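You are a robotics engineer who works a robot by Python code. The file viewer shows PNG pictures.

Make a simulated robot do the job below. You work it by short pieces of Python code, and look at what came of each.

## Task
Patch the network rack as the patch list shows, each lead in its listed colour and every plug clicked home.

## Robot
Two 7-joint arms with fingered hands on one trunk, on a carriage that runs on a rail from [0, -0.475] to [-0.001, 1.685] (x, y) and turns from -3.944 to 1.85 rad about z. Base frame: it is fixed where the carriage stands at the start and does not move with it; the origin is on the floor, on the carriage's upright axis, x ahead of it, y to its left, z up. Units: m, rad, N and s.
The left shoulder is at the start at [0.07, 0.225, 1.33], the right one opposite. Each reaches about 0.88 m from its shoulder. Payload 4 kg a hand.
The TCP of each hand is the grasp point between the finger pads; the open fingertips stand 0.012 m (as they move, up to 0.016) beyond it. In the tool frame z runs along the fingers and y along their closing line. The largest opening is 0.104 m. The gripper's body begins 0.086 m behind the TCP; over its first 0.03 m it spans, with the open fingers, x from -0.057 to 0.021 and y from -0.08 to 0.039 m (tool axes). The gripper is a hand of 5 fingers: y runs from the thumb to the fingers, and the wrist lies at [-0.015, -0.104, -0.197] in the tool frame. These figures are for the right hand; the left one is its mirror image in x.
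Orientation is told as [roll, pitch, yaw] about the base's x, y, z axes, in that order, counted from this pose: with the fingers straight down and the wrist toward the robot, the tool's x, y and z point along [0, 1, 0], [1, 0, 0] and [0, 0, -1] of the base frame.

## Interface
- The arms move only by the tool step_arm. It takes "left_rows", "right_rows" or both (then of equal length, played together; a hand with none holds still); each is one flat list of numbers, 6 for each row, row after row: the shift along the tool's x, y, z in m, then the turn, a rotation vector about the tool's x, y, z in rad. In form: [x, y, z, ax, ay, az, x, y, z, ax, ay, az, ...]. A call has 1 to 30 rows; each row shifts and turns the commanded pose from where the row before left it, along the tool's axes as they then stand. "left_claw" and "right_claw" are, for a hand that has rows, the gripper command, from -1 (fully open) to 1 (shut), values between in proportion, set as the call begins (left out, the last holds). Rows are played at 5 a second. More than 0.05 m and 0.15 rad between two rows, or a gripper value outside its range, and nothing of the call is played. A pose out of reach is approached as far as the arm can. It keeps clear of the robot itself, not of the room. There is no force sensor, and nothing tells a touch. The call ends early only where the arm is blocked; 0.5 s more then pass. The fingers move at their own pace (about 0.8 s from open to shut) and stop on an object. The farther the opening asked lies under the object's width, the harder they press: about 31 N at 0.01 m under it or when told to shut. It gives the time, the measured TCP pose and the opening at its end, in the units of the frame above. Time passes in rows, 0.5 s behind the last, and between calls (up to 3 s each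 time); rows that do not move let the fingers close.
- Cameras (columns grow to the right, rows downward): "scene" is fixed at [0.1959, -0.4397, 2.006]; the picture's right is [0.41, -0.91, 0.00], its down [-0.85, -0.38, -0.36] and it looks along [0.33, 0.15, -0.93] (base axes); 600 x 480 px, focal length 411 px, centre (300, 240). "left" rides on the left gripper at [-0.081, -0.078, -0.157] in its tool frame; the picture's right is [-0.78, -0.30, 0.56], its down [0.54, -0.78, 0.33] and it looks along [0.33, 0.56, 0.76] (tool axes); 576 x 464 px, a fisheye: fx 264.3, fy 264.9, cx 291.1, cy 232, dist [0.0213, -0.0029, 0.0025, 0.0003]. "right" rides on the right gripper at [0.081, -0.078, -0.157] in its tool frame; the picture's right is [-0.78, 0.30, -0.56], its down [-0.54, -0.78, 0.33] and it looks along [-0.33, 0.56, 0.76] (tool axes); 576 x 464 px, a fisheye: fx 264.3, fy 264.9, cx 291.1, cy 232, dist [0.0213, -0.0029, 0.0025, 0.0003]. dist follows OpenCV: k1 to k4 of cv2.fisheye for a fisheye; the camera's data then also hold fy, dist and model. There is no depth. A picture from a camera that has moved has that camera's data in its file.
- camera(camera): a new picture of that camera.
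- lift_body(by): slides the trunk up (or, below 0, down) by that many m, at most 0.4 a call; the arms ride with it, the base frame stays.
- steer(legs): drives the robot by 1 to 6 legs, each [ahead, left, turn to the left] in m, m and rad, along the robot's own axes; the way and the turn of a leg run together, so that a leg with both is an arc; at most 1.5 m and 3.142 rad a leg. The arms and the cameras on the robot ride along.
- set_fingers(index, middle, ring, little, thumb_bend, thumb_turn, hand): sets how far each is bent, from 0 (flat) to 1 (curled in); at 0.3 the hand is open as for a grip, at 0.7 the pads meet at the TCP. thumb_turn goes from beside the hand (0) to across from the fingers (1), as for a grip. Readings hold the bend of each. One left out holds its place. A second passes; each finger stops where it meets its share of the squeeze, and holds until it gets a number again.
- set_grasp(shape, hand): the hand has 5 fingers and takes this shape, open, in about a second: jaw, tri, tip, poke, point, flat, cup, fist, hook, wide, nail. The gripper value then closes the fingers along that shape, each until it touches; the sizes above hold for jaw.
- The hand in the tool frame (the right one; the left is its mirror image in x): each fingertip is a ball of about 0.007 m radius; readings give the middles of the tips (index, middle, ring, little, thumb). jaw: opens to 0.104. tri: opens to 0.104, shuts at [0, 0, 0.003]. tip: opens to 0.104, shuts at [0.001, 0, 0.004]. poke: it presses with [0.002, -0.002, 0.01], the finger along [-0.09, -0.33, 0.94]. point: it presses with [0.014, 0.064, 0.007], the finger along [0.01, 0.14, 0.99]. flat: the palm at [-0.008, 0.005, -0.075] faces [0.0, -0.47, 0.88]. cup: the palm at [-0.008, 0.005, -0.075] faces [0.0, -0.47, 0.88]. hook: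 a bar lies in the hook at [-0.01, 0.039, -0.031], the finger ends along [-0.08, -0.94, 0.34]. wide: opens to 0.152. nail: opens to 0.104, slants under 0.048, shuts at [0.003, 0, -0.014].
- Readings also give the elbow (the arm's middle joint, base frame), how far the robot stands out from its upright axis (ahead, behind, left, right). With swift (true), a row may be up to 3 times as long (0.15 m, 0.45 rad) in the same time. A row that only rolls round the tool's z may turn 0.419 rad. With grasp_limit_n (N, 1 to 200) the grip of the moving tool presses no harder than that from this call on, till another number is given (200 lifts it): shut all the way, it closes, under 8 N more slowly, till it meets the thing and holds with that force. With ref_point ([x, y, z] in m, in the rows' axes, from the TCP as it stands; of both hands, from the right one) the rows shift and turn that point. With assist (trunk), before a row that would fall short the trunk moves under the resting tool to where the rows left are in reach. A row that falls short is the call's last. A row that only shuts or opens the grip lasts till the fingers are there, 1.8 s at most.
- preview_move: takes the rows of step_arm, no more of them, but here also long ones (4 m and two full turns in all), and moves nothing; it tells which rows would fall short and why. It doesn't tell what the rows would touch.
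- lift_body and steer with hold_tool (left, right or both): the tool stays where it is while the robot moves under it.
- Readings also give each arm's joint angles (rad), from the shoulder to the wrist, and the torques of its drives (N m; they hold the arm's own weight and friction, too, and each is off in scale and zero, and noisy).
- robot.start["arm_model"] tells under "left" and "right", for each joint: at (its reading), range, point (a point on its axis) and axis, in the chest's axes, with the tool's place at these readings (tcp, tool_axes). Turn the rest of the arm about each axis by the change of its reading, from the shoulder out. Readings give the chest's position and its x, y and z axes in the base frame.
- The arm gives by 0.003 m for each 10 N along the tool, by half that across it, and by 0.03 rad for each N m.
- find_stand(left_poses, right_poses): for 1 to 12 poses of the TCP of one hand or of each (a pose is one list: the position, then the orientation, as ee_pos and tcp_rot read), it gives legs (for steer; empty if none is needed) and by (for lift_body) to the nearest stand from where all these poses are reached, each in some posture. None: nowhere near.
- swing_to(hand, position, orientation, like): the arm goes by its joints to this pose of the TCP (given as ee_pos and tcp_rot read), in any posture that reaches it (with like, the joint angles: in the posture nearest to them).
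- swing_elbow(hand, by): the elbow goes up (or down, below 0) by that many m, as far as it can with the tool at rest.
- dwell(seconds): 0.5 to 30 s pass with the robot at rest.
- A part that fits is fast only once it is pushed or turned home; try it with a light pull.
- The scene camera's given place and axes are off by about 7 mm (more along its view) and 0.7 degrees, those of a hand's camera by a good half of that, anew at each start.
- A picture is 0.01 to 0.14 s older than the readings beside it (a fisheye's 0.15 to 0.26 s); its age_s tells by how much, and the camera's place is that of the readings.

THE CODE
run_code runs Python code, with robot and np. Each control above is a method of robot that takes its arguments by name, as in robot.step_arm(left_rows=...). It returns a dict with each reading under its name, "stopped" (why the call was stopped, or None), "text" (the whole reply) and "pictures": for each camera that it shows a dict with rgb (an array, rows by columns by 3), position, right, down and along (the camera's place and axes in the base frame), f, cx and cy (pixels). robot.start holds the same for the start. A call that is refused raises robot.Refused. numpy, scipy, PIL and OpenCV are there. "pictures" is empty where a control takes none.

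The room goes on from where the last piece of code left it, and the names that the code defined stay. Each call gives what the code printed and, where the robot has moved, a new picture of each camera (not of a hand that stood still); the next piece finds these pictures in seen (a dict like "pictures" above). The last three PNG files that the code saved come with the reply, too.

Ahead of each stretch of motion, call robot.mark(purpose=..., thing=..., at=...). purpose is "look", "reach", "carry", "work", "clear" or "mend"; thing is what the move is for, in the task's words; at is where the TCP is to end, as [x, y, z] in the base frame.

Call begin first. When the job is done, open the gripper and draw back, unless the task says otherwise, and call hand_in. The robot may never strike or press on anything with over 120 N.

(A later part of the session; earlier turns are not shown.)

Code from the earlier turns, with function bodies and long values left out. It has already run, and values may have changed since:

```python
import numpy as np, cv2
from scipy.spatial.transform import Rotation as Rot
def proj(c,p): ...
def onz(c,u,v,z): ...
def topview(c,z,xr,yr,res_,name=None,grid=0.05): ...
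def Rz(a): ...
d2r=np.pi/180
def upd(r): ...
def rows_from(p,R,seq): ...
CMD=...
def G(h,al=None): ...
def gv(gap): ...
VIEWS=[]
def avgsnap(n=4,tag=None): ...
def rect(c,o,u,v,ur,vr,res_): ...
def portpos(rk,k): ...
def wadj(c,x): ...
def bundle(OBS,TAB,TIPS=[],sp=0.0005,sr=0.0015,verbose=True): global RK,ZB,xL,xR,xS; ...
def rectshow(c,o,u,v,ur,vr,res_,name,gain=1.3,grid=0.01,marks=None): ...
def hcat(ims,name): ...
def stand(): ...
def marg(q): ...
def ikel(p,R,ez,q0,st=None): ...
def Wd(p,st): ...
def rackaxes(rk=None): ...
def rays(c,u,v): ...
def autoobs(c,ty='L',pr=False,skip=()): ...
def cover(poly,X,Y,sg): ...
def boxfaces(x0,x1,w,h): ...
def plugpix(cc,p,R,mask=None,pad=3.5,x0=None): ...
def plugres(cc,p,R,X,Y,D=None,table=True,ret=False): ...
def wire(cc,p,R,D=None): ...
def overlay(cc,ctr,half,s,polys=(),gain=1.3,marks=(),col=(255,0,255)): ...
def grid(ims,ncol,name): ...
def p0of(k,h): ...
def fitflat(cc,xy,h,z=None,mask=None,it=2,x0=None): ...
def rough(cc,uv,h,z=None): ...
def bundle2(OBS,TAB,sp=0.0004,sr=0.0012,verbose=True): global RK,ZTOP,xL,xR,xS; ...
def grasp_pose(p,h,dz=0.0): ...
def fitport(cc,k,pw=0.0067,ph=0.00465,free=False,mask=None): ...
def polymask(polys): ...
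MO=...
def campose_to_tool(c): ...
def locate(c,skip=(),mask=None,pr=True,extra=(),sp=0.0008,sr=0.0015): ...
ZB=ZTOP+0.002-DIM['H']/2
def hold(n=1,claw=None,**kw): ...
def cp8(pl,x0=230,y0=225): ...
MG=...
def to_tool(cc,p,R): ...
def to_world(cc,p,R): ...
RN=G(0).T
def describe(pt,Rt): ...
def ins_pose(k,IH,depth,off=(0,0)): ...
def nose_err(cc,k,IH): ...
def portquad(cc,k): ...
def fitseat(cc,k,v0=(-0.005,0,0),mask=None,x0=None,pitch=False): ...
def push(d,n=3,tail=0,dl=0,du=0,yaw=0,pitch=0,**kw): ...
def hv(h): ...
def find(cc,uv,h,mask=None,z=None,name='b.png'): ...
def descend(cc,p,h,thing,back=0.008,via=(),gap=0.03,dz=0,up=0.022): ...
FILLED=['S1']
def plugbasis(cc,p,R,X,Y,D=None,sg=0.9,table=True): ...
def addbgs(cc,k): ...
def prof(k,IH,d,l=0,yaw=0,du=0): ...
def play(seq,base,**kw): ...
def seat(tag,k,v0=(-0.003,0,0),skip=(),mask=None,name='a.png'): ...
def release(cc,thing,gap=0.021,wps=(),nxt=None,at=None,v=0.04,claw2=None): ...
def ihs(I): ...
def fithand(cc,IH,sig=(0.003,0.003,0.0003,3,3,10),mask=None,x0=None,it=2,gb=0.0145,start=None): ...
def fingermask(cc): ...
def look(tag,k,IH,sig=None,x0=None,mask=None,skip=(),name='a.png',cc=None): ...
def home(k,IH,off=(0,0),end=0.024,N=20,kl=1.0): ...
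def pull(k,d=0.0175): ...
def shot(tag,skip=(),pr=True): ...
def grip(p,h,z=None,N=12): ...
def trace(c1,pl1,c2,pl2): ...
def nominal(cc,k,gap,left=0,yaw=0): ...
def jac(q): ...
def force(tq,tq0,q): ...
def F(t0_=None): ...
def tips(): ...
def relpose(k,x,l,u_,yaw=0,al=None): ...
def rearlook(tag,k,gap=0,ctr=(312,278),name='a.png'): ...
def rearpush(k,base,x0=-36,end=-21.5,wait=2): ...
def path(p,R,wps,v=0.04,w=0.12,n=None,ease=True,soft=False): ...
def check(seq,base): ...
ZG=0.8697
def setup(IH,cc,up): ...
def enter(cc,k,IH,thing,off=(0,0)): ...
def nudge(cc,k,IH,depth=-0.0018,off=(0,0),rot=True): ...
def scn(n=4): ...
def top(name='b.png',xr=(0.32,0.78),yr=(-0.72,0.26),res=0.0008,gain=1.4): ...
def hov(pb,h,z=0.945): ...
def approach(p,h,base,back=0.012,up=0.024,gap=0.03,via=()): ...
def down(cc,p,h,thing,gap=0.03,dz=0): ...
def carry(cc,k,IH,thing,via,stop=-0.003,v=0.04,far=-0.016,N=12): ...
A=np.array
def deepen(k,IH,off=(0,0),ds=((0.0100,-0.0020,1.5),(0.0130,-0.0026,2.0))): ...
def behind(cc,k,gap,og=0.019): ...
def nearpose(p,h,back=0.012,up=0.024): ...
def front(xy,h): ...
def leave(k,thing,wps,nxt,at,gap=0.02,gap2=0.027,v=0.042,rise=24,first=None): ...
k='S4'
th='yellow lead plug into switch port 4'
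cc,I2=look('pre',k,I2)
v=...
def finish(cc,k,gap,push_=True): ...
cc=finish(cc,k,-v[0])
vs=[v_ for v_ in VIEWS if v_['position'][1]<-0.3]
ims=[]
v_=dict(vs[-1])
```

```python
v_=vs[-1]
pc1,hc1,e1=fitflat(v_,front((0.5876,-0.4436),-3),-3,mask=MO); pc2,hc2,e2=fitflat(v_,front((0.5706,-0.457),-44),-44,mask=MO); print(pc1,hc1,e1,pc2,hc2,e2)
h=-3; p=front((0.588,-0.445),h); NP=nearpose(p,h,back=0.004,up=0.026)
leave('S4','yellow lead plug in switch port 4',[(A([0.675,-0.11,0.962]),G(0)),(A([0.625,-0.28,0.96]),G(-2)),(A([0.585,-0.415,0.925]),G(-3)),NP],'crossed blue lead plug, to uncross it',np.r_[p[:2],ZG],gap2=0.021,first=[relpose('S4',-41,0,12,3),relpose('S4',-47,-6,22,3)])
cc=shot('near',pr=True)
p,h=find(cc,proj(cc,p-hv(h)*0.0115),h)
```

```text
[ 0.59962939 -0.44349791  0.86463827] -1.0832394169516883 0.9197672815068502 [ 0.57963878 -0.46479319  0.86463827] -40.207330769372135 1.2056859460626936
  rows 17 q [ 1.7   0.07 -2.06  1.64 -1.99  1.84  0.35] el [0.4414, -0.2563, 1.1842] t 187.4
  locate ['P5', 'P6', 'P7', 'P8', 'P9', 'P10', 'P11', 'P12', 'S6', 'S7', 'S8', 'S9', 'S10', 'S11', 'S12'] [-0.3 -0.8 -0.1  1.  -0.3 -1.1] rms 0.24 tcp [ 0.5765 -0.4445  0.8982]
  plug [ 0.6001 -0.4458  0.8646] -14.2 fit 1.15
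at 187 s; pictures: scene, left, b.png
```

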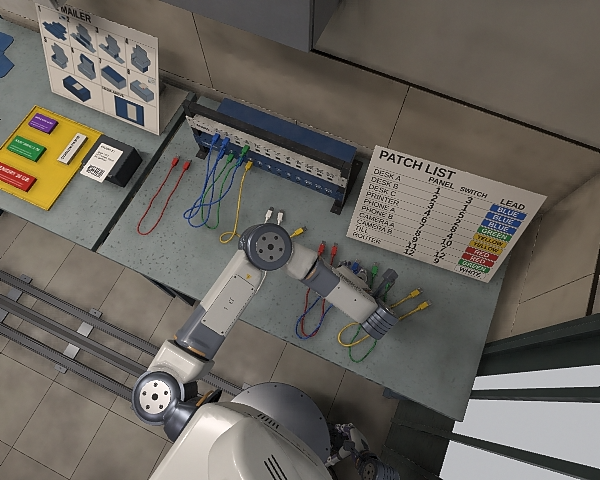

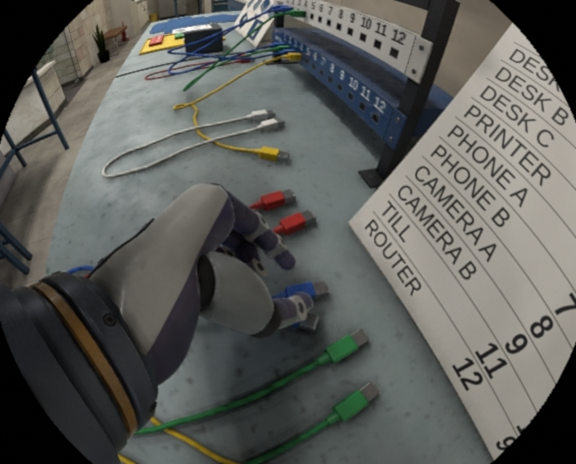

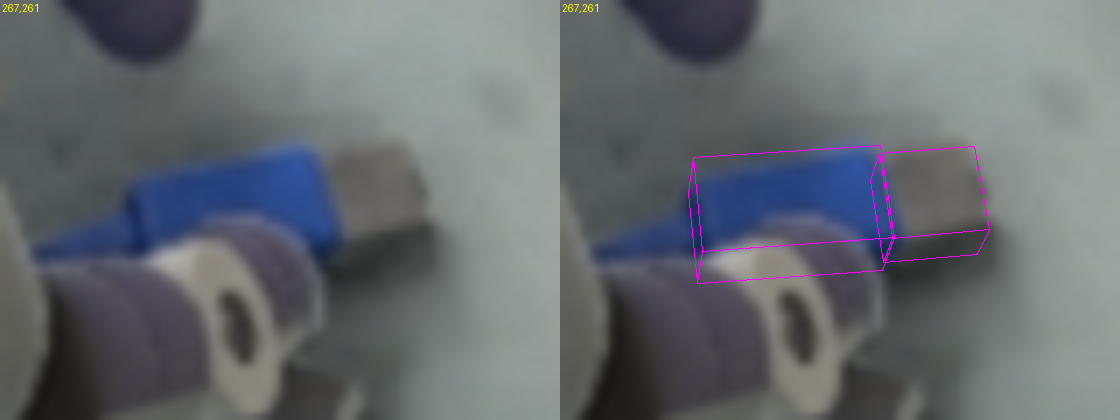

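```python
h=-3; p=A([0.600,-0.4448,ZB])
down(cc,p+hv(h)*0.007,h,'crossed blue lead plug, to uncross it',gap=0.019,dz=0.0015)
hold(3,1.0,grasp_limit_n=12)
cc=shot('shut',pr=False)
grid([overlay(cc,(300,285),(50,38),6,gain=1.6)],1,'a.png')
```

```text
down: err [ 0.2 -0.3  0.9] [-0. -9.  1.] q [ 1.65  0.05 -2.1   1.56 -2.04  1.79  0.34] gap 0.019
  gap 0.0064 tips [-0.0012, 0.0098, 0.0044] [-0.0016, -0.0127, 0.0032] tq [15.52, 0.7, 3.82, -0.79, 0.04, 0.59, -0.24] t 189.8
at 190 s; pictures: scene, left, a.png
```

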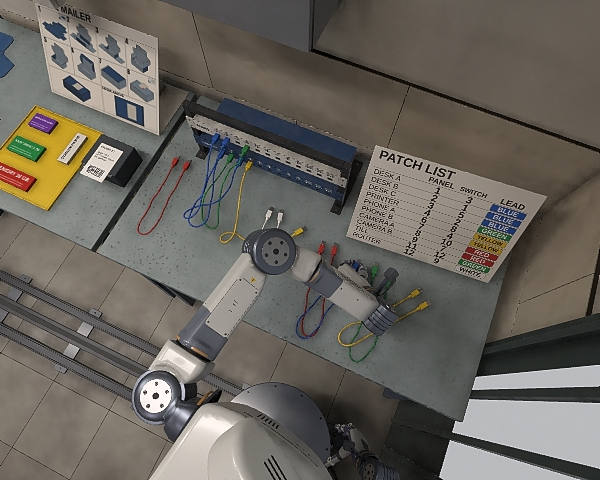

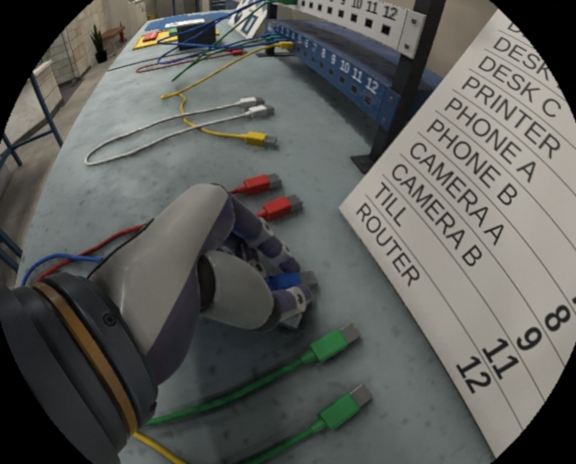

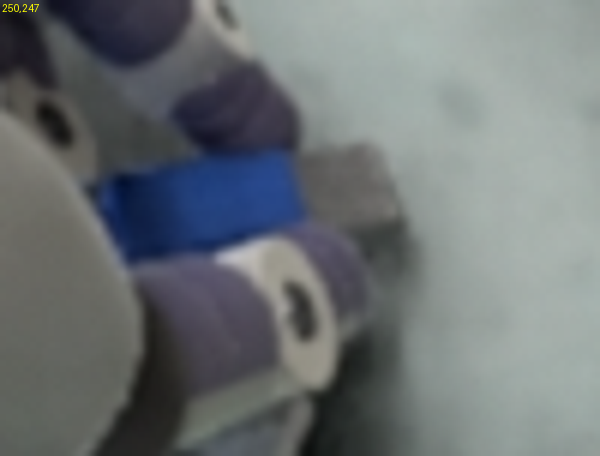

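```python
p0,R0_=CMD['left']
hs=-20; ps=front((0.524,-0.475),hs); tp,tR=grasp_pose(ps+hv(hs)*0.007,hs); tp[2]=ZG+0.002
robot.mark(purpose='carry',thing='crossed blue lead plug, to uncross it',at=[float(a) for a in tp])
seq=path(p0,R0_,[(p0+[-0.003,-0.002,0.018],G(-4)),(A([0.562,-0.468,0.897]),G(-12)),(tp+[0.004,0.0,0.012],tR),(tp,tR)],v=0.022,w=0.1)
check(seq,(p0,R0_)); play(seq,(p0,R0_))
robot.mark(purpose='reach',thing='blue lead plug for switch port 5',at=[float(a) for a in np.r_[pc2[:2],ZG]])
h=-42; p=pc2.copy(); p[1]-=0.001; NP=nearpose(p,h)
s2=[(tp,tR)]*2+[(tp+[0.001,0,0.008],tR)]; s2+=path(*s2[-1],[(tp+[0.012,0.008,0.024],G(-26)),NP],v=0.025,w=0.11,soft=True); s2+=[s2[-1]]
check(s2,CMD['left']); r=play(s2,CMD['left'],left_claw=gv(0.022)); print(np.round(r['left_joint angles'],2))
cc=shot('near',pr=True)
p,h=find(cc,proj(cc,p-hv(h)*0.0115),h)
```

```text
[ 1.79  0.3  -2.21  2.04 -2.45  1.49  0.08]
  locate ['P3', 'P5', 'P6', 'P7', 'P8', 'P9', 'P10', 'P11', 'P12', 'S5', 'S6', 'S7', 'S8', 'S9', 'S10', 'S11', 'S12'] [-0.1  0.1  0.5  1.5 -1.2 -0.5] rms 1.79 tcp [ 0.5594 -0.4481  0.8914]
  plug [ 0.5841 -0.4644  0.8646] -37.9 fit 0.79
at 195 s; pictures: scene, left, b.png
```

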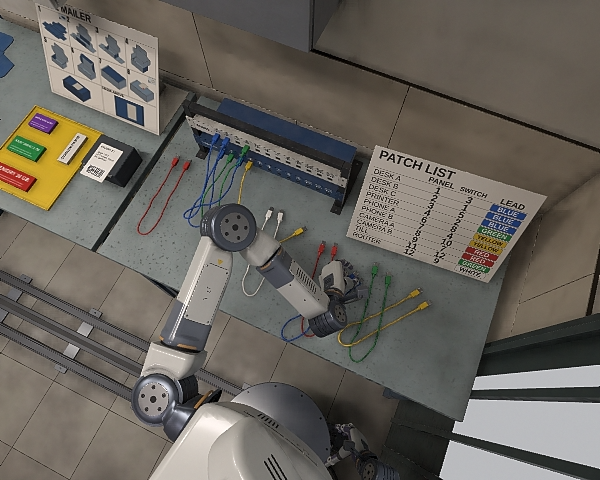

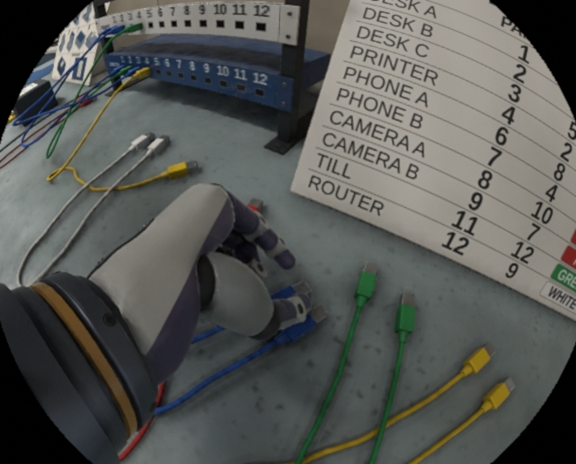

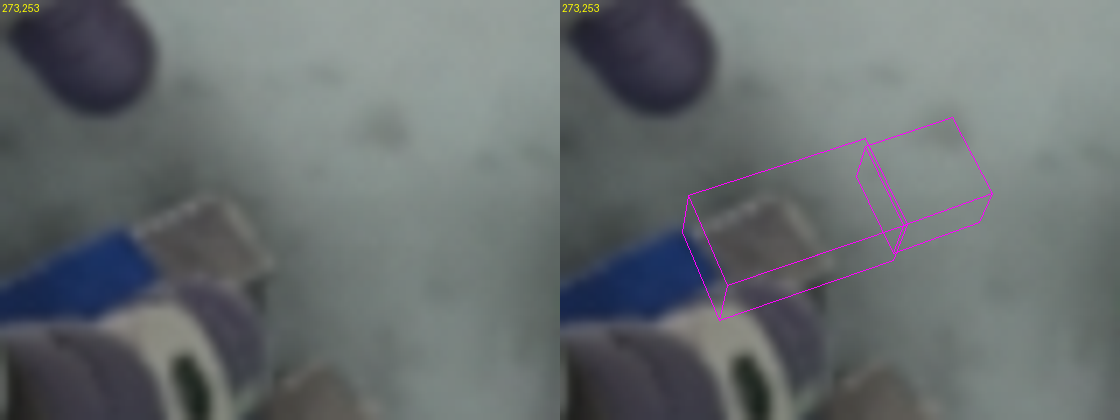

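```python
cc=shot('near',skip=('P3',),pr=True)
pa,ha,e=fitflat(cc,rough(cc,(284,295),-32),-32,mask=MO,it=3); print(pa,ha,e)
pb_,hb,e=fitflat(cc,rough(cc,(300,328),-30),-30,mask=MO,it=3); print(pb_,hb,e)
w=wire(cc,pa,Rz(ha*d2r))+wire(cc,pb_,Rz(hb*d2r))
grid([overlay(cc,(290,315),(50,40),5.5,gain=1.6),overlay(cc,(290,315),(50,40),5.5,w,gain=1.6)],2,'a.png')
```

```text
locate ['P5', 'P6', 'P7', 'P8', 'P9', 'P10', 'P11', 'P12', 'S5', 'S6', 'S7', 'S8', 'S9', 'S10', 'S11', 'S12'] [-0.1  0.4  0.7  0.7 -1.  -1.1] rms 0.29 tcp [ 0.5594 -0.448   0.8916]
[ 0.56485056 -0.44978435  0.86463827] -27.232526134442967 0.7807724031376474
[ 0.55027641 -0.47584938  0.86463827] -24.70489747236275 0.3798488015992583
Traceback (most recent call last):
  File "code138", line 5, in <module>
    grid([overlay(cc,(290,315),(50,40),5.5,gain=1.6),overlay(cc,(290,315),(50,40),5.5,w,gain=1.6)],2,'a.png')
          ~~~~~~~^^^^^^^^^^^^^^^^^^^^^^^^^^^^^^^^^^^
  File "code30", line 58, in overlay
    I=Image.fromarray(np.clip(np.asarray(cc['rgb'],float)*gain,0,255).astype(np.uint8)).crop((x0,y0,x0+2*half[0],y0+2*half[1])).resize((2*half[0]*s,2*half[1]*s),Image.BICUBIC); d=ImageDraw.Draw(I)
TypeError: 'float' object cannot be interpreted as an integer
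at 195 s; pictures: none, as the robot has not moved
```

```python
grid([overlay(cc,(290,315),(46,40),6,gain=1.6),overlay(cc,(290,315),(46,40),6,w,gain=1.6)],2,'a.png')
print((pb_-pa)@hv(ha),(pb_-pa)@hv(ha+90))
```

```text
-0.001031278827042695 -0.029845063863443235
at 195 s; pictures: a.png
```

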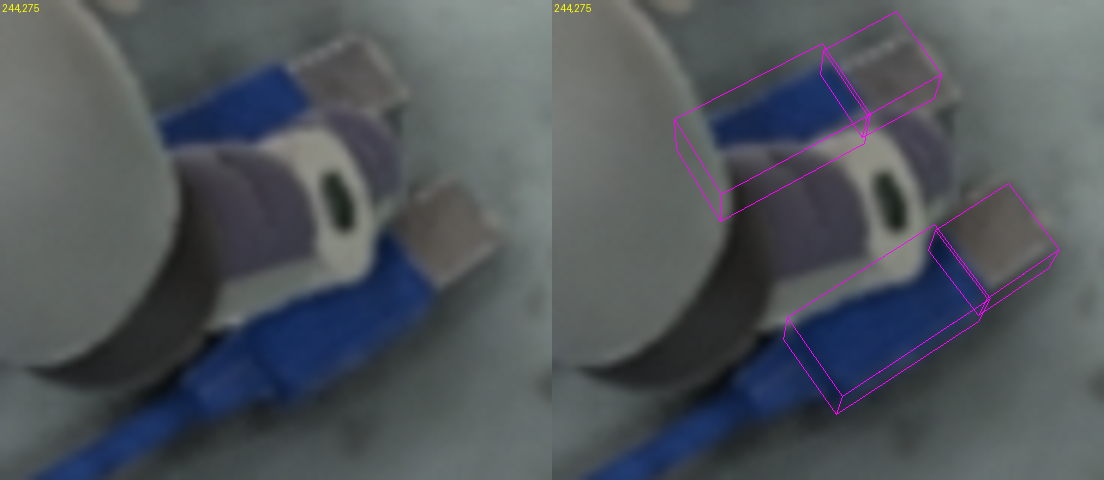

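```python
q1=onz(cc,303.2,280.7,ZB+0.0039); q2=onz(cc,311.3,291.2,ZB+0.0039); q3=onz(cc,290.7,285.0,ZB+0.0051); q4=onz(cc,270.5,294.5,ZB+0.0051)
h=np.degrees(np.arctan2(*(q3-q4)[[1,0]])); p=(q1+q2)/2-hv(h)*0.012; p[2]=ZB; print(p,h,q3-hv(h+90)*0.006)
cc=approach(p,h,cc['tool'],back=0.008,up=0.016,gap=0.02)
cc=shot('near',skip=('P3',),pr=True)
p,h=find(cc,proj(cc,p-hv(h)*0.0115),h)
```

```text
[ 0.56280171 -0.45306467  0.86463827] -29.78879322276952 [ 0.5630816  -0.45253636  0.86973827]
  locate ['P5', 'P6', 'P7', 'P8', 'P9', 'P10', 'P11', 'P12', 'S5', 'S6', 'S7', 'S8', 'S9', 'S10', 'S11', 'S12'] [-0.6  0.1 -0.8 -0.9  0.3 -2. ] rms 0.33 tcp [ 0.5429 -0.441   0.8871]
  plug [ 0.5633 -0.4529  0.8646] -32.5 fit 1.08
at 196 s; pictures: scene, left, b.png
```

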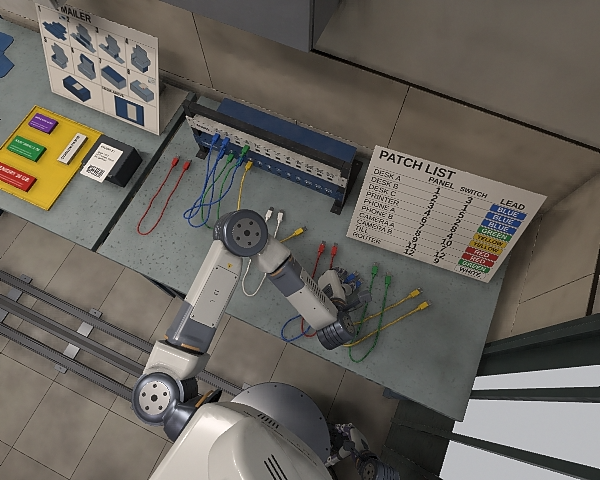

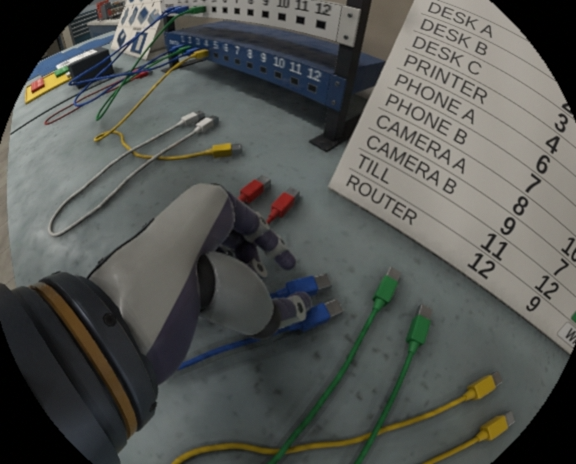

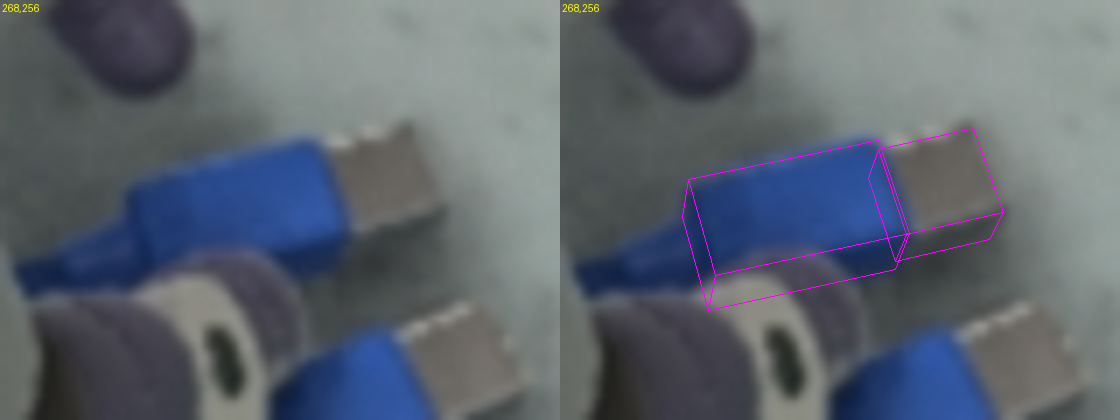

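```python
h=-30
down(cc,p+hv(h+90)*0.0018,h,'blue lead plug for switch port 5',gap=0.0195,dz=0.0008)
FILLED.append('P3')
cc,IH=grip(p+hv(h+90)*0.0018,h,N=18)
FILLED.remove('P3')
```

```text
down: err [-0.5  3.5  1.7] [ 1. -5.  5.] q [ 1.71  0.22 -2.17  1.97 -2.35  1.65  0.23] gap 0.0202
  gap 0.0083 tips [-0.003, 0.0099, 0.0037] [-0.0027, -0.0129, 0.0031] tq [14.42, 1.13, 3.36, -0.25, 0.02, 0.63, -0.26] t 198.2
  moved [ 2.1 -1.1  0. ] -4.7 in hand [18.7 -0.4 -7.2] [ 0.2  0.1 -4.9] 0.6 tcp z 0.8718 ports 9
at 198 s; pictures: scene, left, a.png
```

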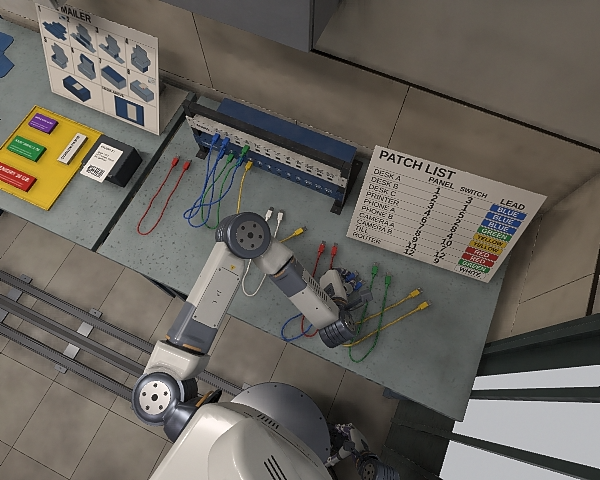

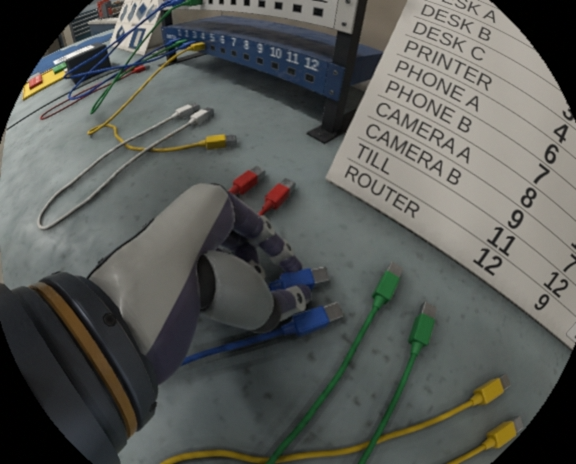

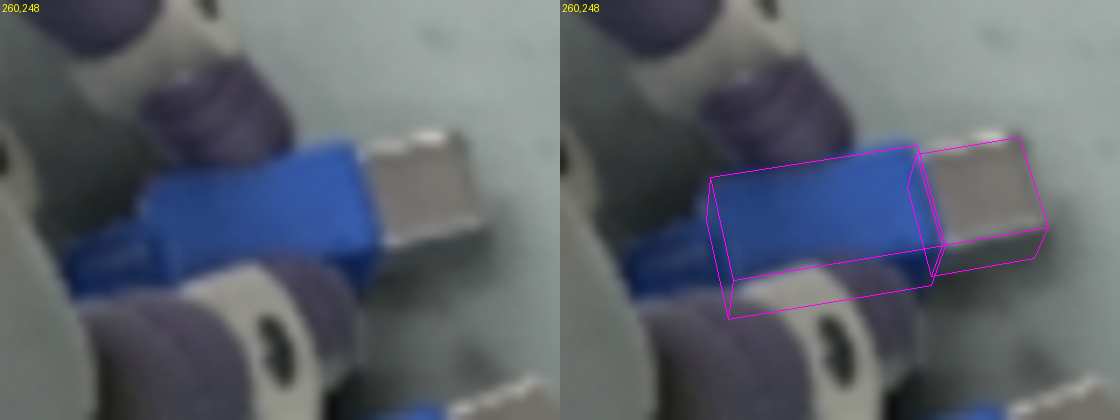

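```python
k='S5'; th='blue lead plug into switch port 5'
def relax(IH,f=0.5,gb=0.016):
    w=Rot.from_matrix(RN.T@IH[1]).as_rotvec(); R=RN@Rot.from_rotvec(w*[1,1,f]).as_matrix()
    return IH[0]-IH[1][:,0]*gb+R[:,0]*gb,R
IH=relax(IH); print(ihs(IH))
carry(cc,k,IH,th,[(A([0.56,-0.43,0.92]),G(-27)),(A([0.605,-0.31,0.975]),G(-17)),(A([0.655,-0.18,0.965]),G(-6)),(A([0.682,-0.112,0.94]),G(1))],N=13)
cc,I2=look('pre',k,IH)
```

```text
[18.8  0.3 -7.2] [ 0.2  0.1 -2.5]
  carry rows 17 q [ 1.84  0.93 -2.17  1.67 -2.35  1.46 -0.21] gap 0.0106 t 201.9
  in hand [17.5  1.2 -8.2] [-0.6  0.1  1.2] fit 0.59 shift [ 1.6 -0.  -0. ] | free [17.5  1.  -8. ] [-1.5 -0.9  0.7] | tips [-1.  10.2  3.4] [ -0.6 -12.6   2.8]
  nose (in,left,up) mm [-5.2  3.6 -2. ] rot deg [-0.6  0.1  4. ] tq [-0.77, 0.56, -0.09] ports 9
at 202 s; pictures: scene, left, a.png
```

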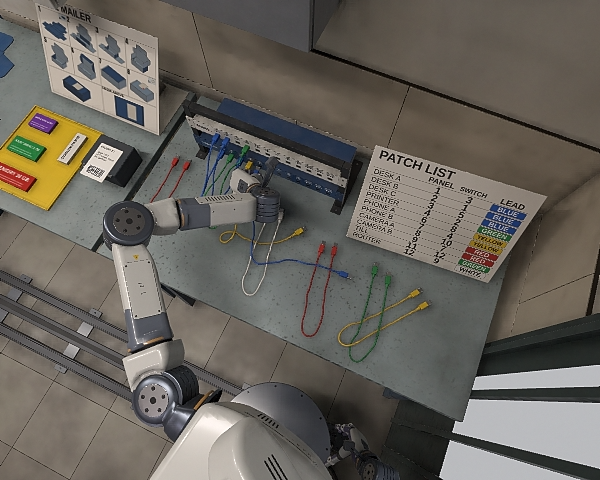

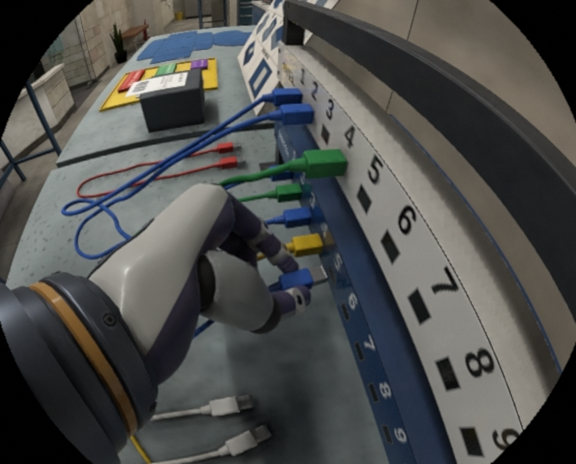

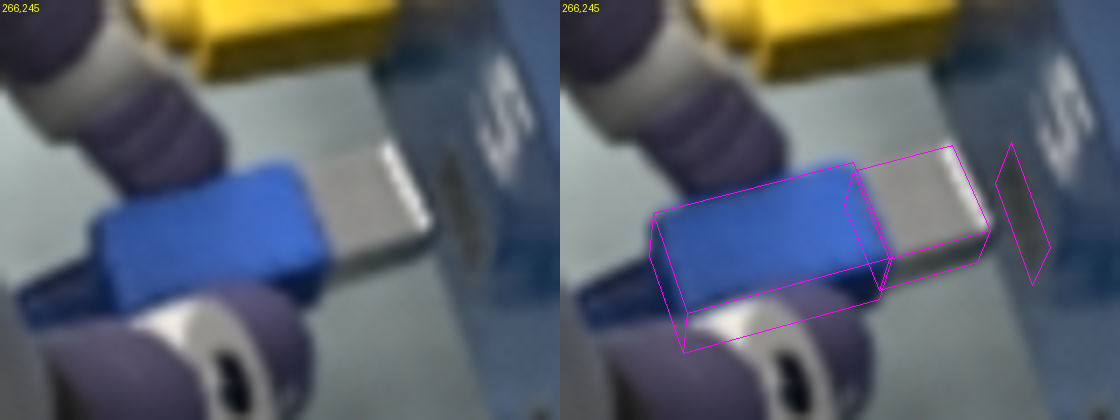

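```python
nudge(cc,k,I2)
cc,I2=look('pre',k,I2)
def ready(cc,k,I2,tol=0.0011):
    d,w=nose_err(cc,k,I2); return np.hypot(d[1],d[2])<tol and np.abs(w).max()<2.5*d2r and d[0]<-0.0006
print(ready(cc,k,I2))
```

```text
in hand [17.6  1.2 -8.1] [-0.4  0.1  1.6] fit 0.62 shift [-0.2 -0.  -0. ] | free [17.5  1.1 -7.8] [-0.2 -1.6  1. ] | tips [-1.  10.2  3.4] [ -0.6 -12.6   2.8]
  nose (in,left,up) mm [-2.2 -0.2  0.9] rot deg [-0.1 -0.3  0.4] tq [-0.83, 0.47, -0.05] ports 10
True
at 203 s; pictures: scene, left, a.png
```

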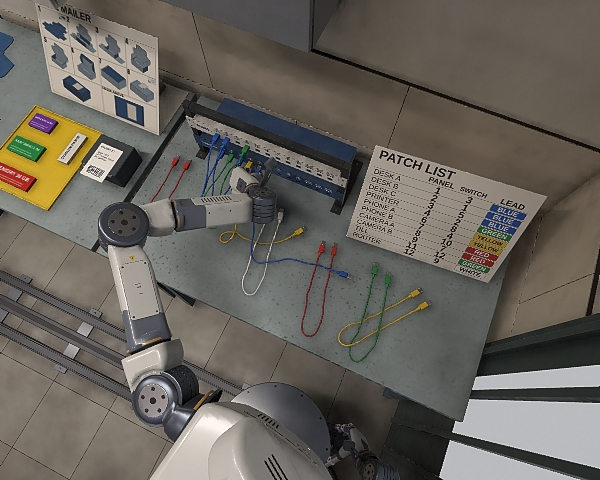

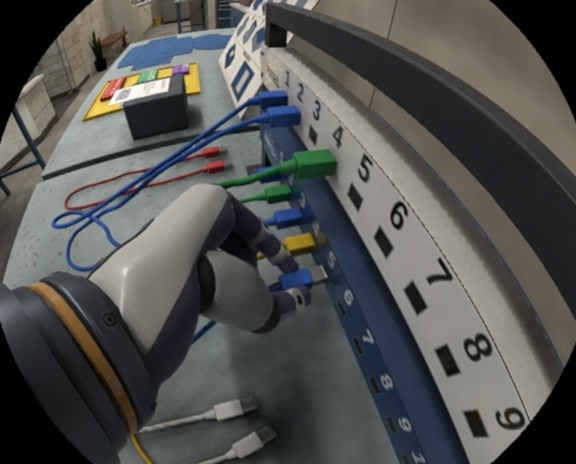

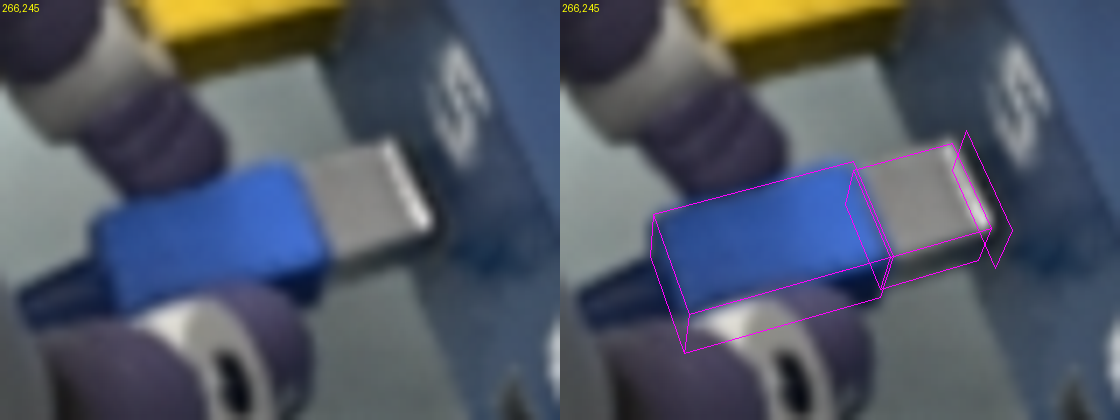

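```python
def insert(cc,k,I2,th,off=(0,0)):
    cc,v=enter(cc,k,I2,th,off)
    if not(-v[0]<0.0103 and F()[0]<6.5 and abs(v[1])<0.0025): print('STOP after enter'); return cc,v
    cc,v=deepen(k,I2,off)
    if not(-v[0]<0.0075): print('STOP after deepen'); return cc,v
    return finish(cc,k,-v[0]),v
cc,v=insert(cc,k,I2,th)
```

```text
seat S5 gap mm 8.6 left 0.5 yaw -3.2 fit 0.64
  tcp rel port [-25.   -0.3   8.6] cmd [-23.2  -2.    8.1] tq [-1.42, -0.37, -0.11] gap 0.0097
  F [ 3.2 -1.6  1.3] (array([-1. , 10.2,  3.4]), array([  0.6, -12.5,   2.6]))
  seat S5 gap mm 6.8 left 1.7 yaw -7.4 fit 1.08
  tcp rel port [-21.8   0.1   8.7] cmd [-16.6  -3.5   8.1] tq [-2.56, -1.43, -0.16] gap 0.0068
  F [ 9.2 -3.9  3. ] (array([-7.2, 12.2,  5.1]), array([  1.8, -10. ,   2. ]))
  tcp rel port [-40.8   0.9   3.5] cmd [-41.8   0.    3.3] F [-2.4  0.2  1.8] tips (array([-0.2, 16.5,  4.1]), array([  0.8, -18.3,   3.3])) gap 0.0197 ports 9
  seat S5 gap mm 7.0 left -0.4 yaw 0.2 fit 1.00
  tcp rel port [-29.9  -1.4  -1.9] cmd [-21.5  -5.5   2.5] F [19.2 -1.7 12. ] tips (array([-2.2, -1.6,  2.8]), array([ 6.2,  4.2, -1.2])) gap 0.0 ports 9
at 211 s; pictures: scene, left, a.png
```

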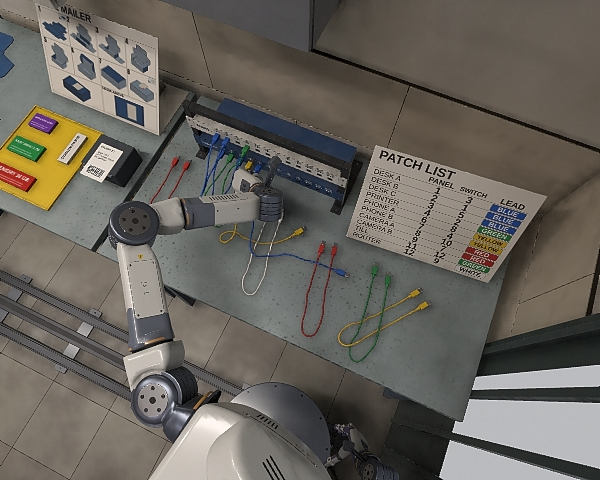

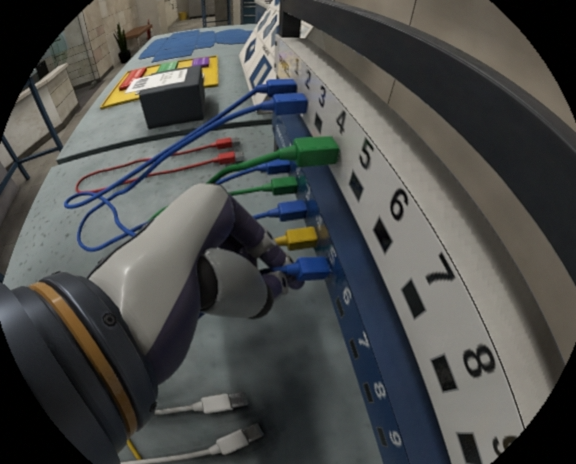

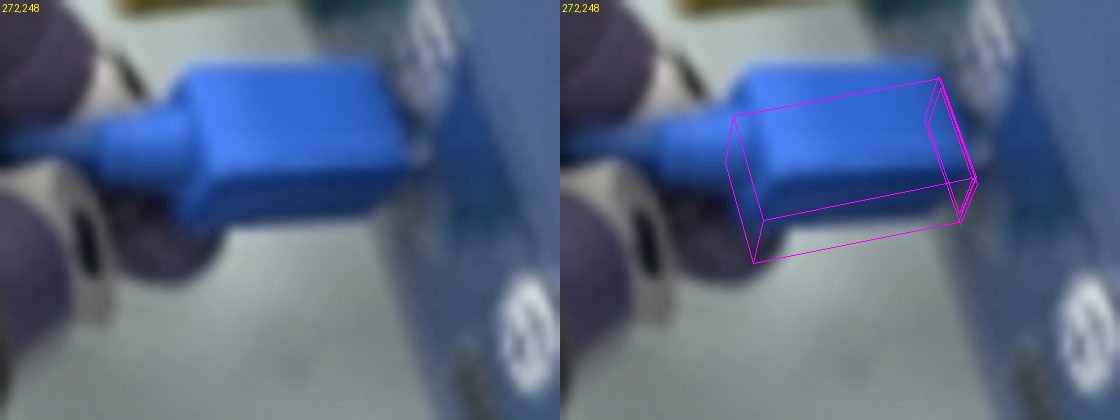

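```python
robot.mark(purpose='mend',thing=th,at=[float(a) for a in relpose(k,-38,0,5,3)[0]])
play([relpose(k,-33,-1,-1,3),relpose(k,-37,0,0,3),relpose(k,-38,0,2,3),relpose(k,-38,0,5,3),relpose(k,-38,0,5,3)],CMD['left'],left_claw=gv(0.019))
cc=rearlook('rear',k,gap=0.0); addbgs(cc,k); v,w_=fitseat(cc,k,(-0.001,0,0),mask=MO)
```

```text
tcp rel port [-37.7   1.4   5.9] cmd [-38.   0.   5.] F [-1.5  0.3  1. ] tips (array([ 0. , 16.8,  3.9]), array([ -0.4, -17.5,   2.8])) gap 0.018 ports 9
  seat S5 gap mm 2.2 left 0.3 yaw -0.8 fit 1.12
at 212 s; pictures: scene, left, a.png
```

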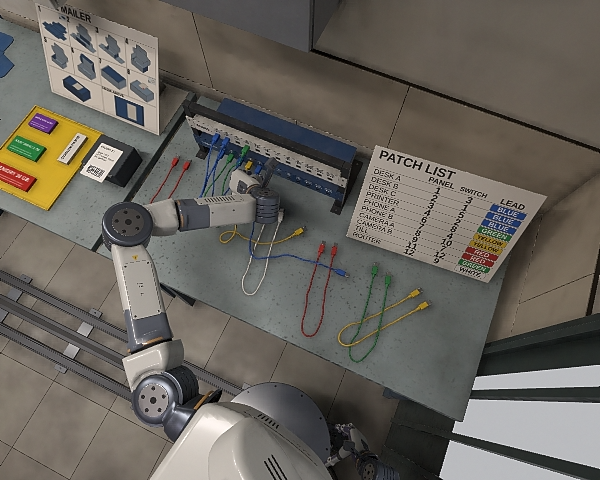

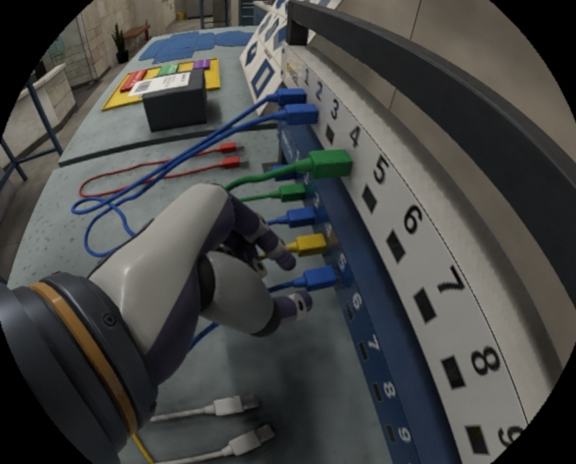

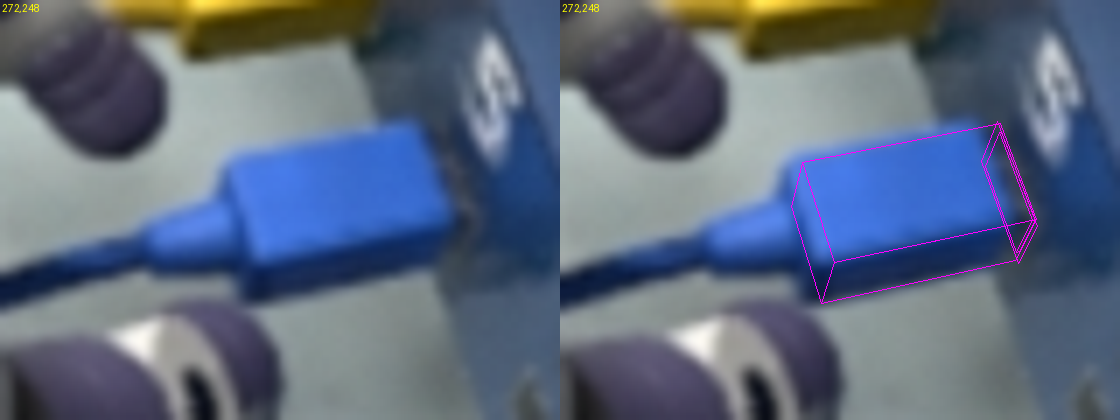

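```python
def rearpush(k,base,x0=-36,end=-21.5,wait=2,u0=4.0,u1=3.4,g=0.0035):
    xs=np.linspace(x0,end,max(3,int(np.ceil((end-x0)/4)))+1)[1:]
    seq=[relpose(k,x0,0,u0,3)]*wait+[relpose(k,x,-5.5*np.clip((x-x0-2)/(end-x0-2),0,1),u0+(u1-u0)*(x-x0)/(end-x0),3) for x in xs]
    play(seq,base,left_claw=gv(g),grasp_limit_n=20)
robot.mark(purpose='work',thing=th,at=[float(a) for a in relpose(k,-32,0,3.5,3)[0]])
rearpush(k,cc['tool'],x0=-37.5); cc=rearlook('pushed',k,gap=0.0); addbgs(cc,k); v,w_=fitseat(cc,k,(-0.001,0,0),mask=MG)
```

```text
tcp rel port [-31.2  -2.6   2.4] cmd [-21.5  -5.5   3.4] F [14.4 -3.6  2.5] tips (array([-0.7,  9.9,  4.1]), array([ 2.7, -6. ,  0.7])) gap 0.0069 ports 9
  seat S5 gap mm 0.6 left 0.4 yaw 0.7 fit 0.81
at 214 s; pictures: scene, left, a.png
```

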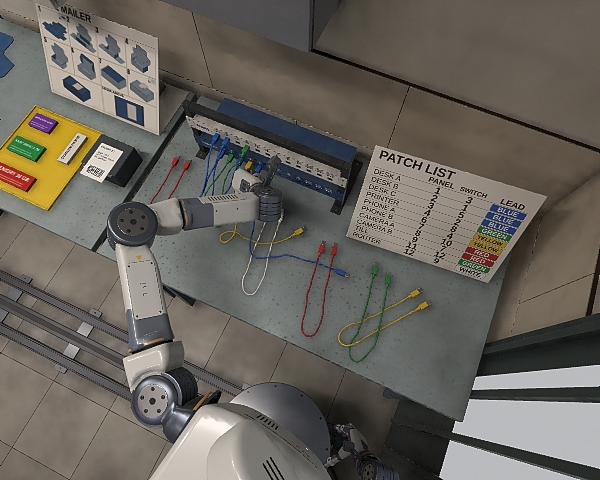

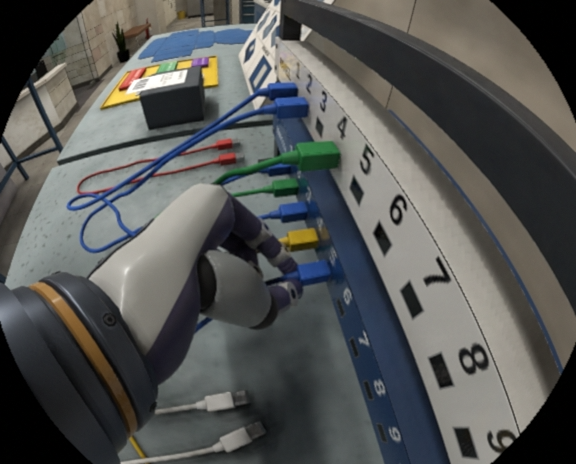

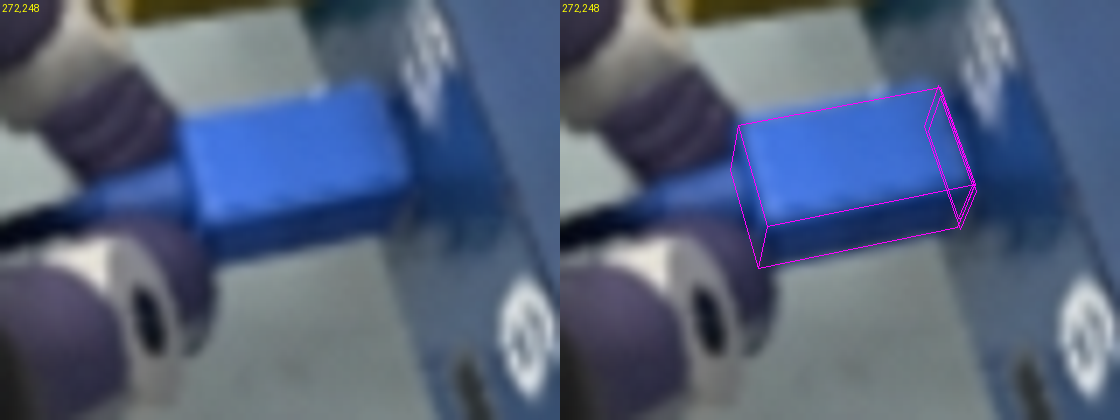

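```python
play([relpose(k,-18.5,-6.3,3.6,3)],CMD['left'])
cc=rearlook('pushed',k,gap=0.0); addbgs(cc,k); v,w_=fitseat(cc,k,(-0.001,0,0),mask=MG)
sc=top(); topview(sc,ZB,(0.48,0.64),(-0.54,-0.32),0.00025,'c.png',grid=0.02);
```

```text
tcp rel port [-30.4  -3.4   2.2] cmd [-18.5  -6.3   3.6] F [21.  -3.9  2.4] tips (array([-0.8, 10.9,  4.1]), array([ 2.7, -6. ,  0.7])) gap 0.0065 ports 9
  seat S5 gap mm 0.8 left 0.2 yaw 0.5 fit 0.80
at 215 s; pictures: scene, a.png, b.png, c.png
```

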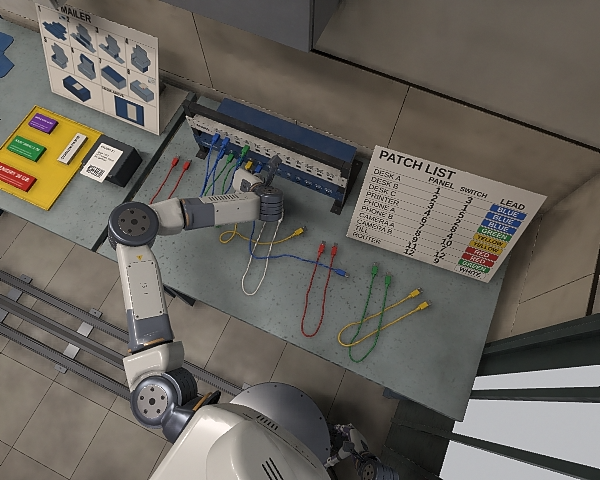

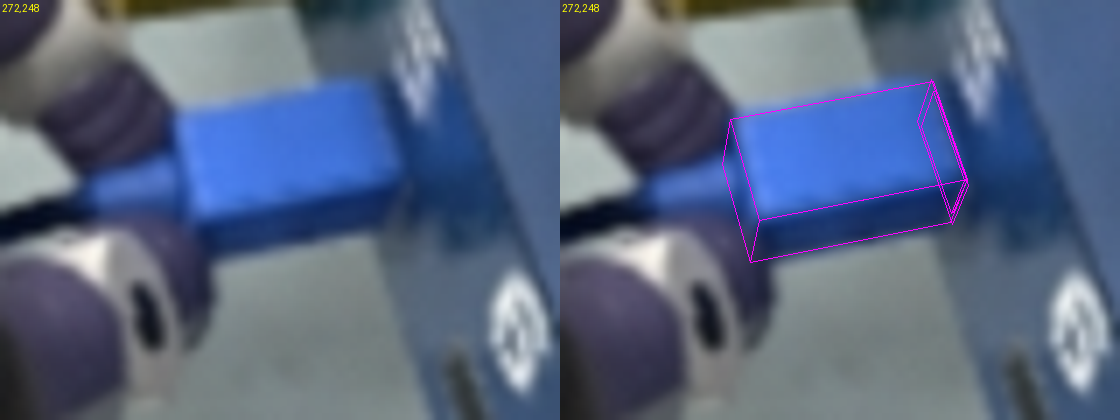

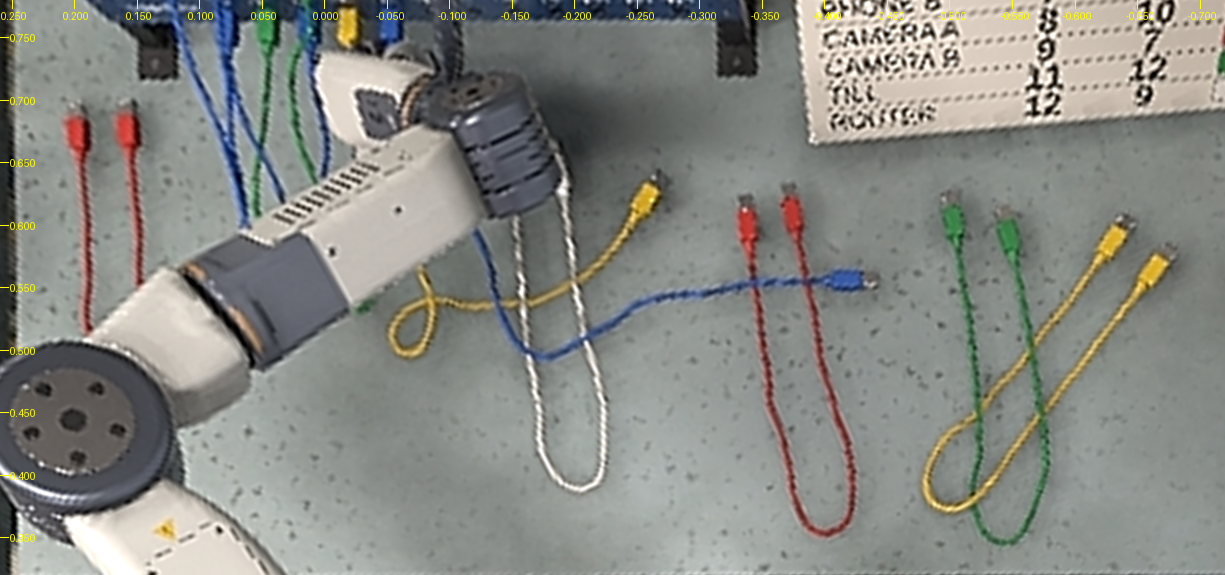

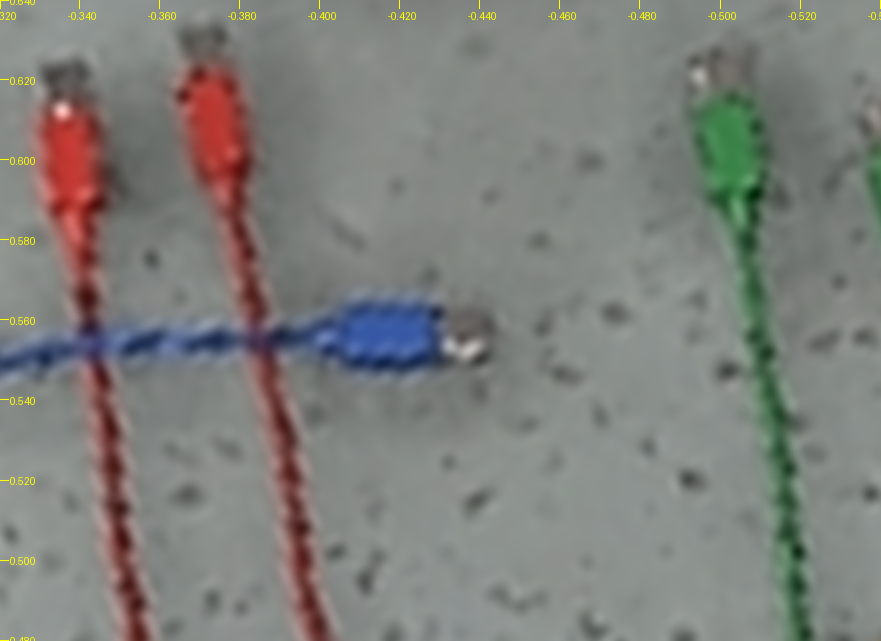

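```python
FILLED.append('S5')
am=robot.start['arm_model']['left']; print([ (j['range']) for j in (am['joints'] if isinstance(am,dict) and 'joints' in am else am) ] if True else '')
h=-92; p=front((0.5557,-0.418),h); NP=nearpose(p,h); tp,tR=grasp_pose(p,h)
k='S5'
first=[relpose(k,-41,0,12,3),relpose(k,-47,-4,22,3)]
wps=[(A([0.67,-0.15,0.965]),G(-10)),(A([0.605,-0.29,0.965]),G(-50)),(A([0.565,-0.375,0.925]),G(-83)),NP]
seq=first+path(*first[-1],wps,v=0.042,w=0.13,soft=True)+[(tp,tR)]
print(len(seq)); print(robot.preview_move(left_rows=rows_from(*CMD['left'],seq))['text'])
```

```text
Traceback (most recent call last):
  File "code148", line 2, in <module>
    am=robot.start['arm_model']['left']; print([ (j['range']) for j in (am['joints'] if isinstance(am,dict) and 'joints' in am else am) ] if True else '')
                                                  ~^^^^^^^^^
TypeError: string indices must be integers, not 'str'
at 215 s; pictures: none, as the robot has not moved
```

```python
print(str(am)[:1200])
h=-92; p=front((0.5557,-0.418),h); NP=nearpose(p,h); tp,tR=grasp_pose(p,h)
k='S5'
first=[relpose(k,-41,0,12,3),relpose(k,-47,-4,22,3)]
wps=[(A([0.67,-0.15,0.965]),G(-10)),(A([0.605,-0.29,0.965]),G(-50)),(A([0.565,-0.375,0.925]),G(-83)),NP]
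seq=first+path(*first[-1],wps,v=0.042,w=0.13,soft=True)+[(tp,tR)]
print(len(seq)); print(robot.preview_move(left_rows=rows_from(*CMD['left'],seq))['text'])
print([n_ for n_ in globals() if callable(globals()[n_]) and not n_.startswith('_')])
```

```text
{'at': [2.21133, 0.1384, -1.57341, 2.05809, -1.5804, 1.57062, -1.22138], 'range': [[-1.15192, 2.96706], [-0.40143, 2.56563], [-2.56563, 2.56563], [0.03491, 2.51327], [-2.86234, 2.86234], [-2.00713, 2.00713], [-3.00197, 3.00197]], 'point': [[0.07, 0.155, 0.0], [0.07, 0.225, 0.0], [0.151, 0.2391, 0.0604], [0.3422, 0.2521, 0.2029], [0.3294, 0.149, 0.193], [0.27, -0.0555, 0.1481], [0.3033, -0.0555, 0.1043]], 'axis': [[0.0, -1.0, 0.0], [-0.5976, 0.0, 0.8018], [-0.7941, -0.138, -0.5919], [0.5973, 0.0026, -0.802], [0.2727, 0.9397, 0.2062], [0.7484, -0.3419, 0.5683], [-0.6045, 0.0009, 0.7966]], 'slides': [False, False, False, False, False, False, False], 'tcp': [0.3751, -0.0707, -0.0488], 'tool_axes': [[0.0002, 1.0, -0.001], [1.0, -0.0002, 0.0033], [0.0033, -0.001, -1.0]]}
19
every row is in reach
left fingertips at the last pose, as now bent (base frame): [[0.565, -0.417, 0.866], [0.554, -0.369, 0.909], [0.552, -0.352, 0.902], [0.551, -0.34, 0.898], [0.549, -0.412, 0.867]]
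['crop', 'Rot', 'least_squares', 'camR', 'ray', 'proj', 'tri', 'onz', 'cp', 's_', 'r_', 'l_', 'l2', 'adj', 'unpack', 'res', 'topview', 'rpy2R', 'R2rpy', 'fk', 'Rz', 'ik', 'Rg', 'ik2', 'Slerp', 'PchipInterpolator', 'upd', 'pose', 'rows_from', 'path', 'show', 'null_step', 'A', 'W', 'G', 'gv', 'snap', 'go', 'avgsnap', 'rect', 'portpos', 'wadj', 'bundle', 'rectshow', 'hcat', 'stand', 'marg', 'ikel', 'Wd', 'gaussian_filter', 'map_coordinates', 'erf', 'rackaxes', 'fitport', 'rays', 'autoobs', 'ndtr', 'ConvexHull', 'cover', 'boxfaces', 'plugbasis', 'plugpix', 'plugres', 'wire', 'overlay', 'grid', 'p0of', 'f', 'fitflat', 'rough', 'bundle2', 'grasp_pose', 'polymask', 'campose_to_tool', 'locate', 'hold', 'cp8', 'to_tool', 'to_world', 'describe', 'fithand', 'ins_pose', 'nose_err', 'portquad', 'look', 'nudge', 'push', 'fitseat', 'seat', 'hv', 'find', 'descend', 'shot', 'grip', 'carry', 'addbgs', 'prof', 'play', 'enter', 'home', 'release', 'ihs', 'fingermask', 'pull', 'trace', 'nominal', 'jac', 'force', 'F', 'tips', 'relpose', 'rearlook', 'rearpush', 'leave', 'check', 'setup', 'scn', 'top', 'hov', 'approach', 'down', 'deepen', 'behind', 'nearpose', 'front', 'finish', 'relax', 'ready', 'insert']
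at 215 s; pictures: scene
```

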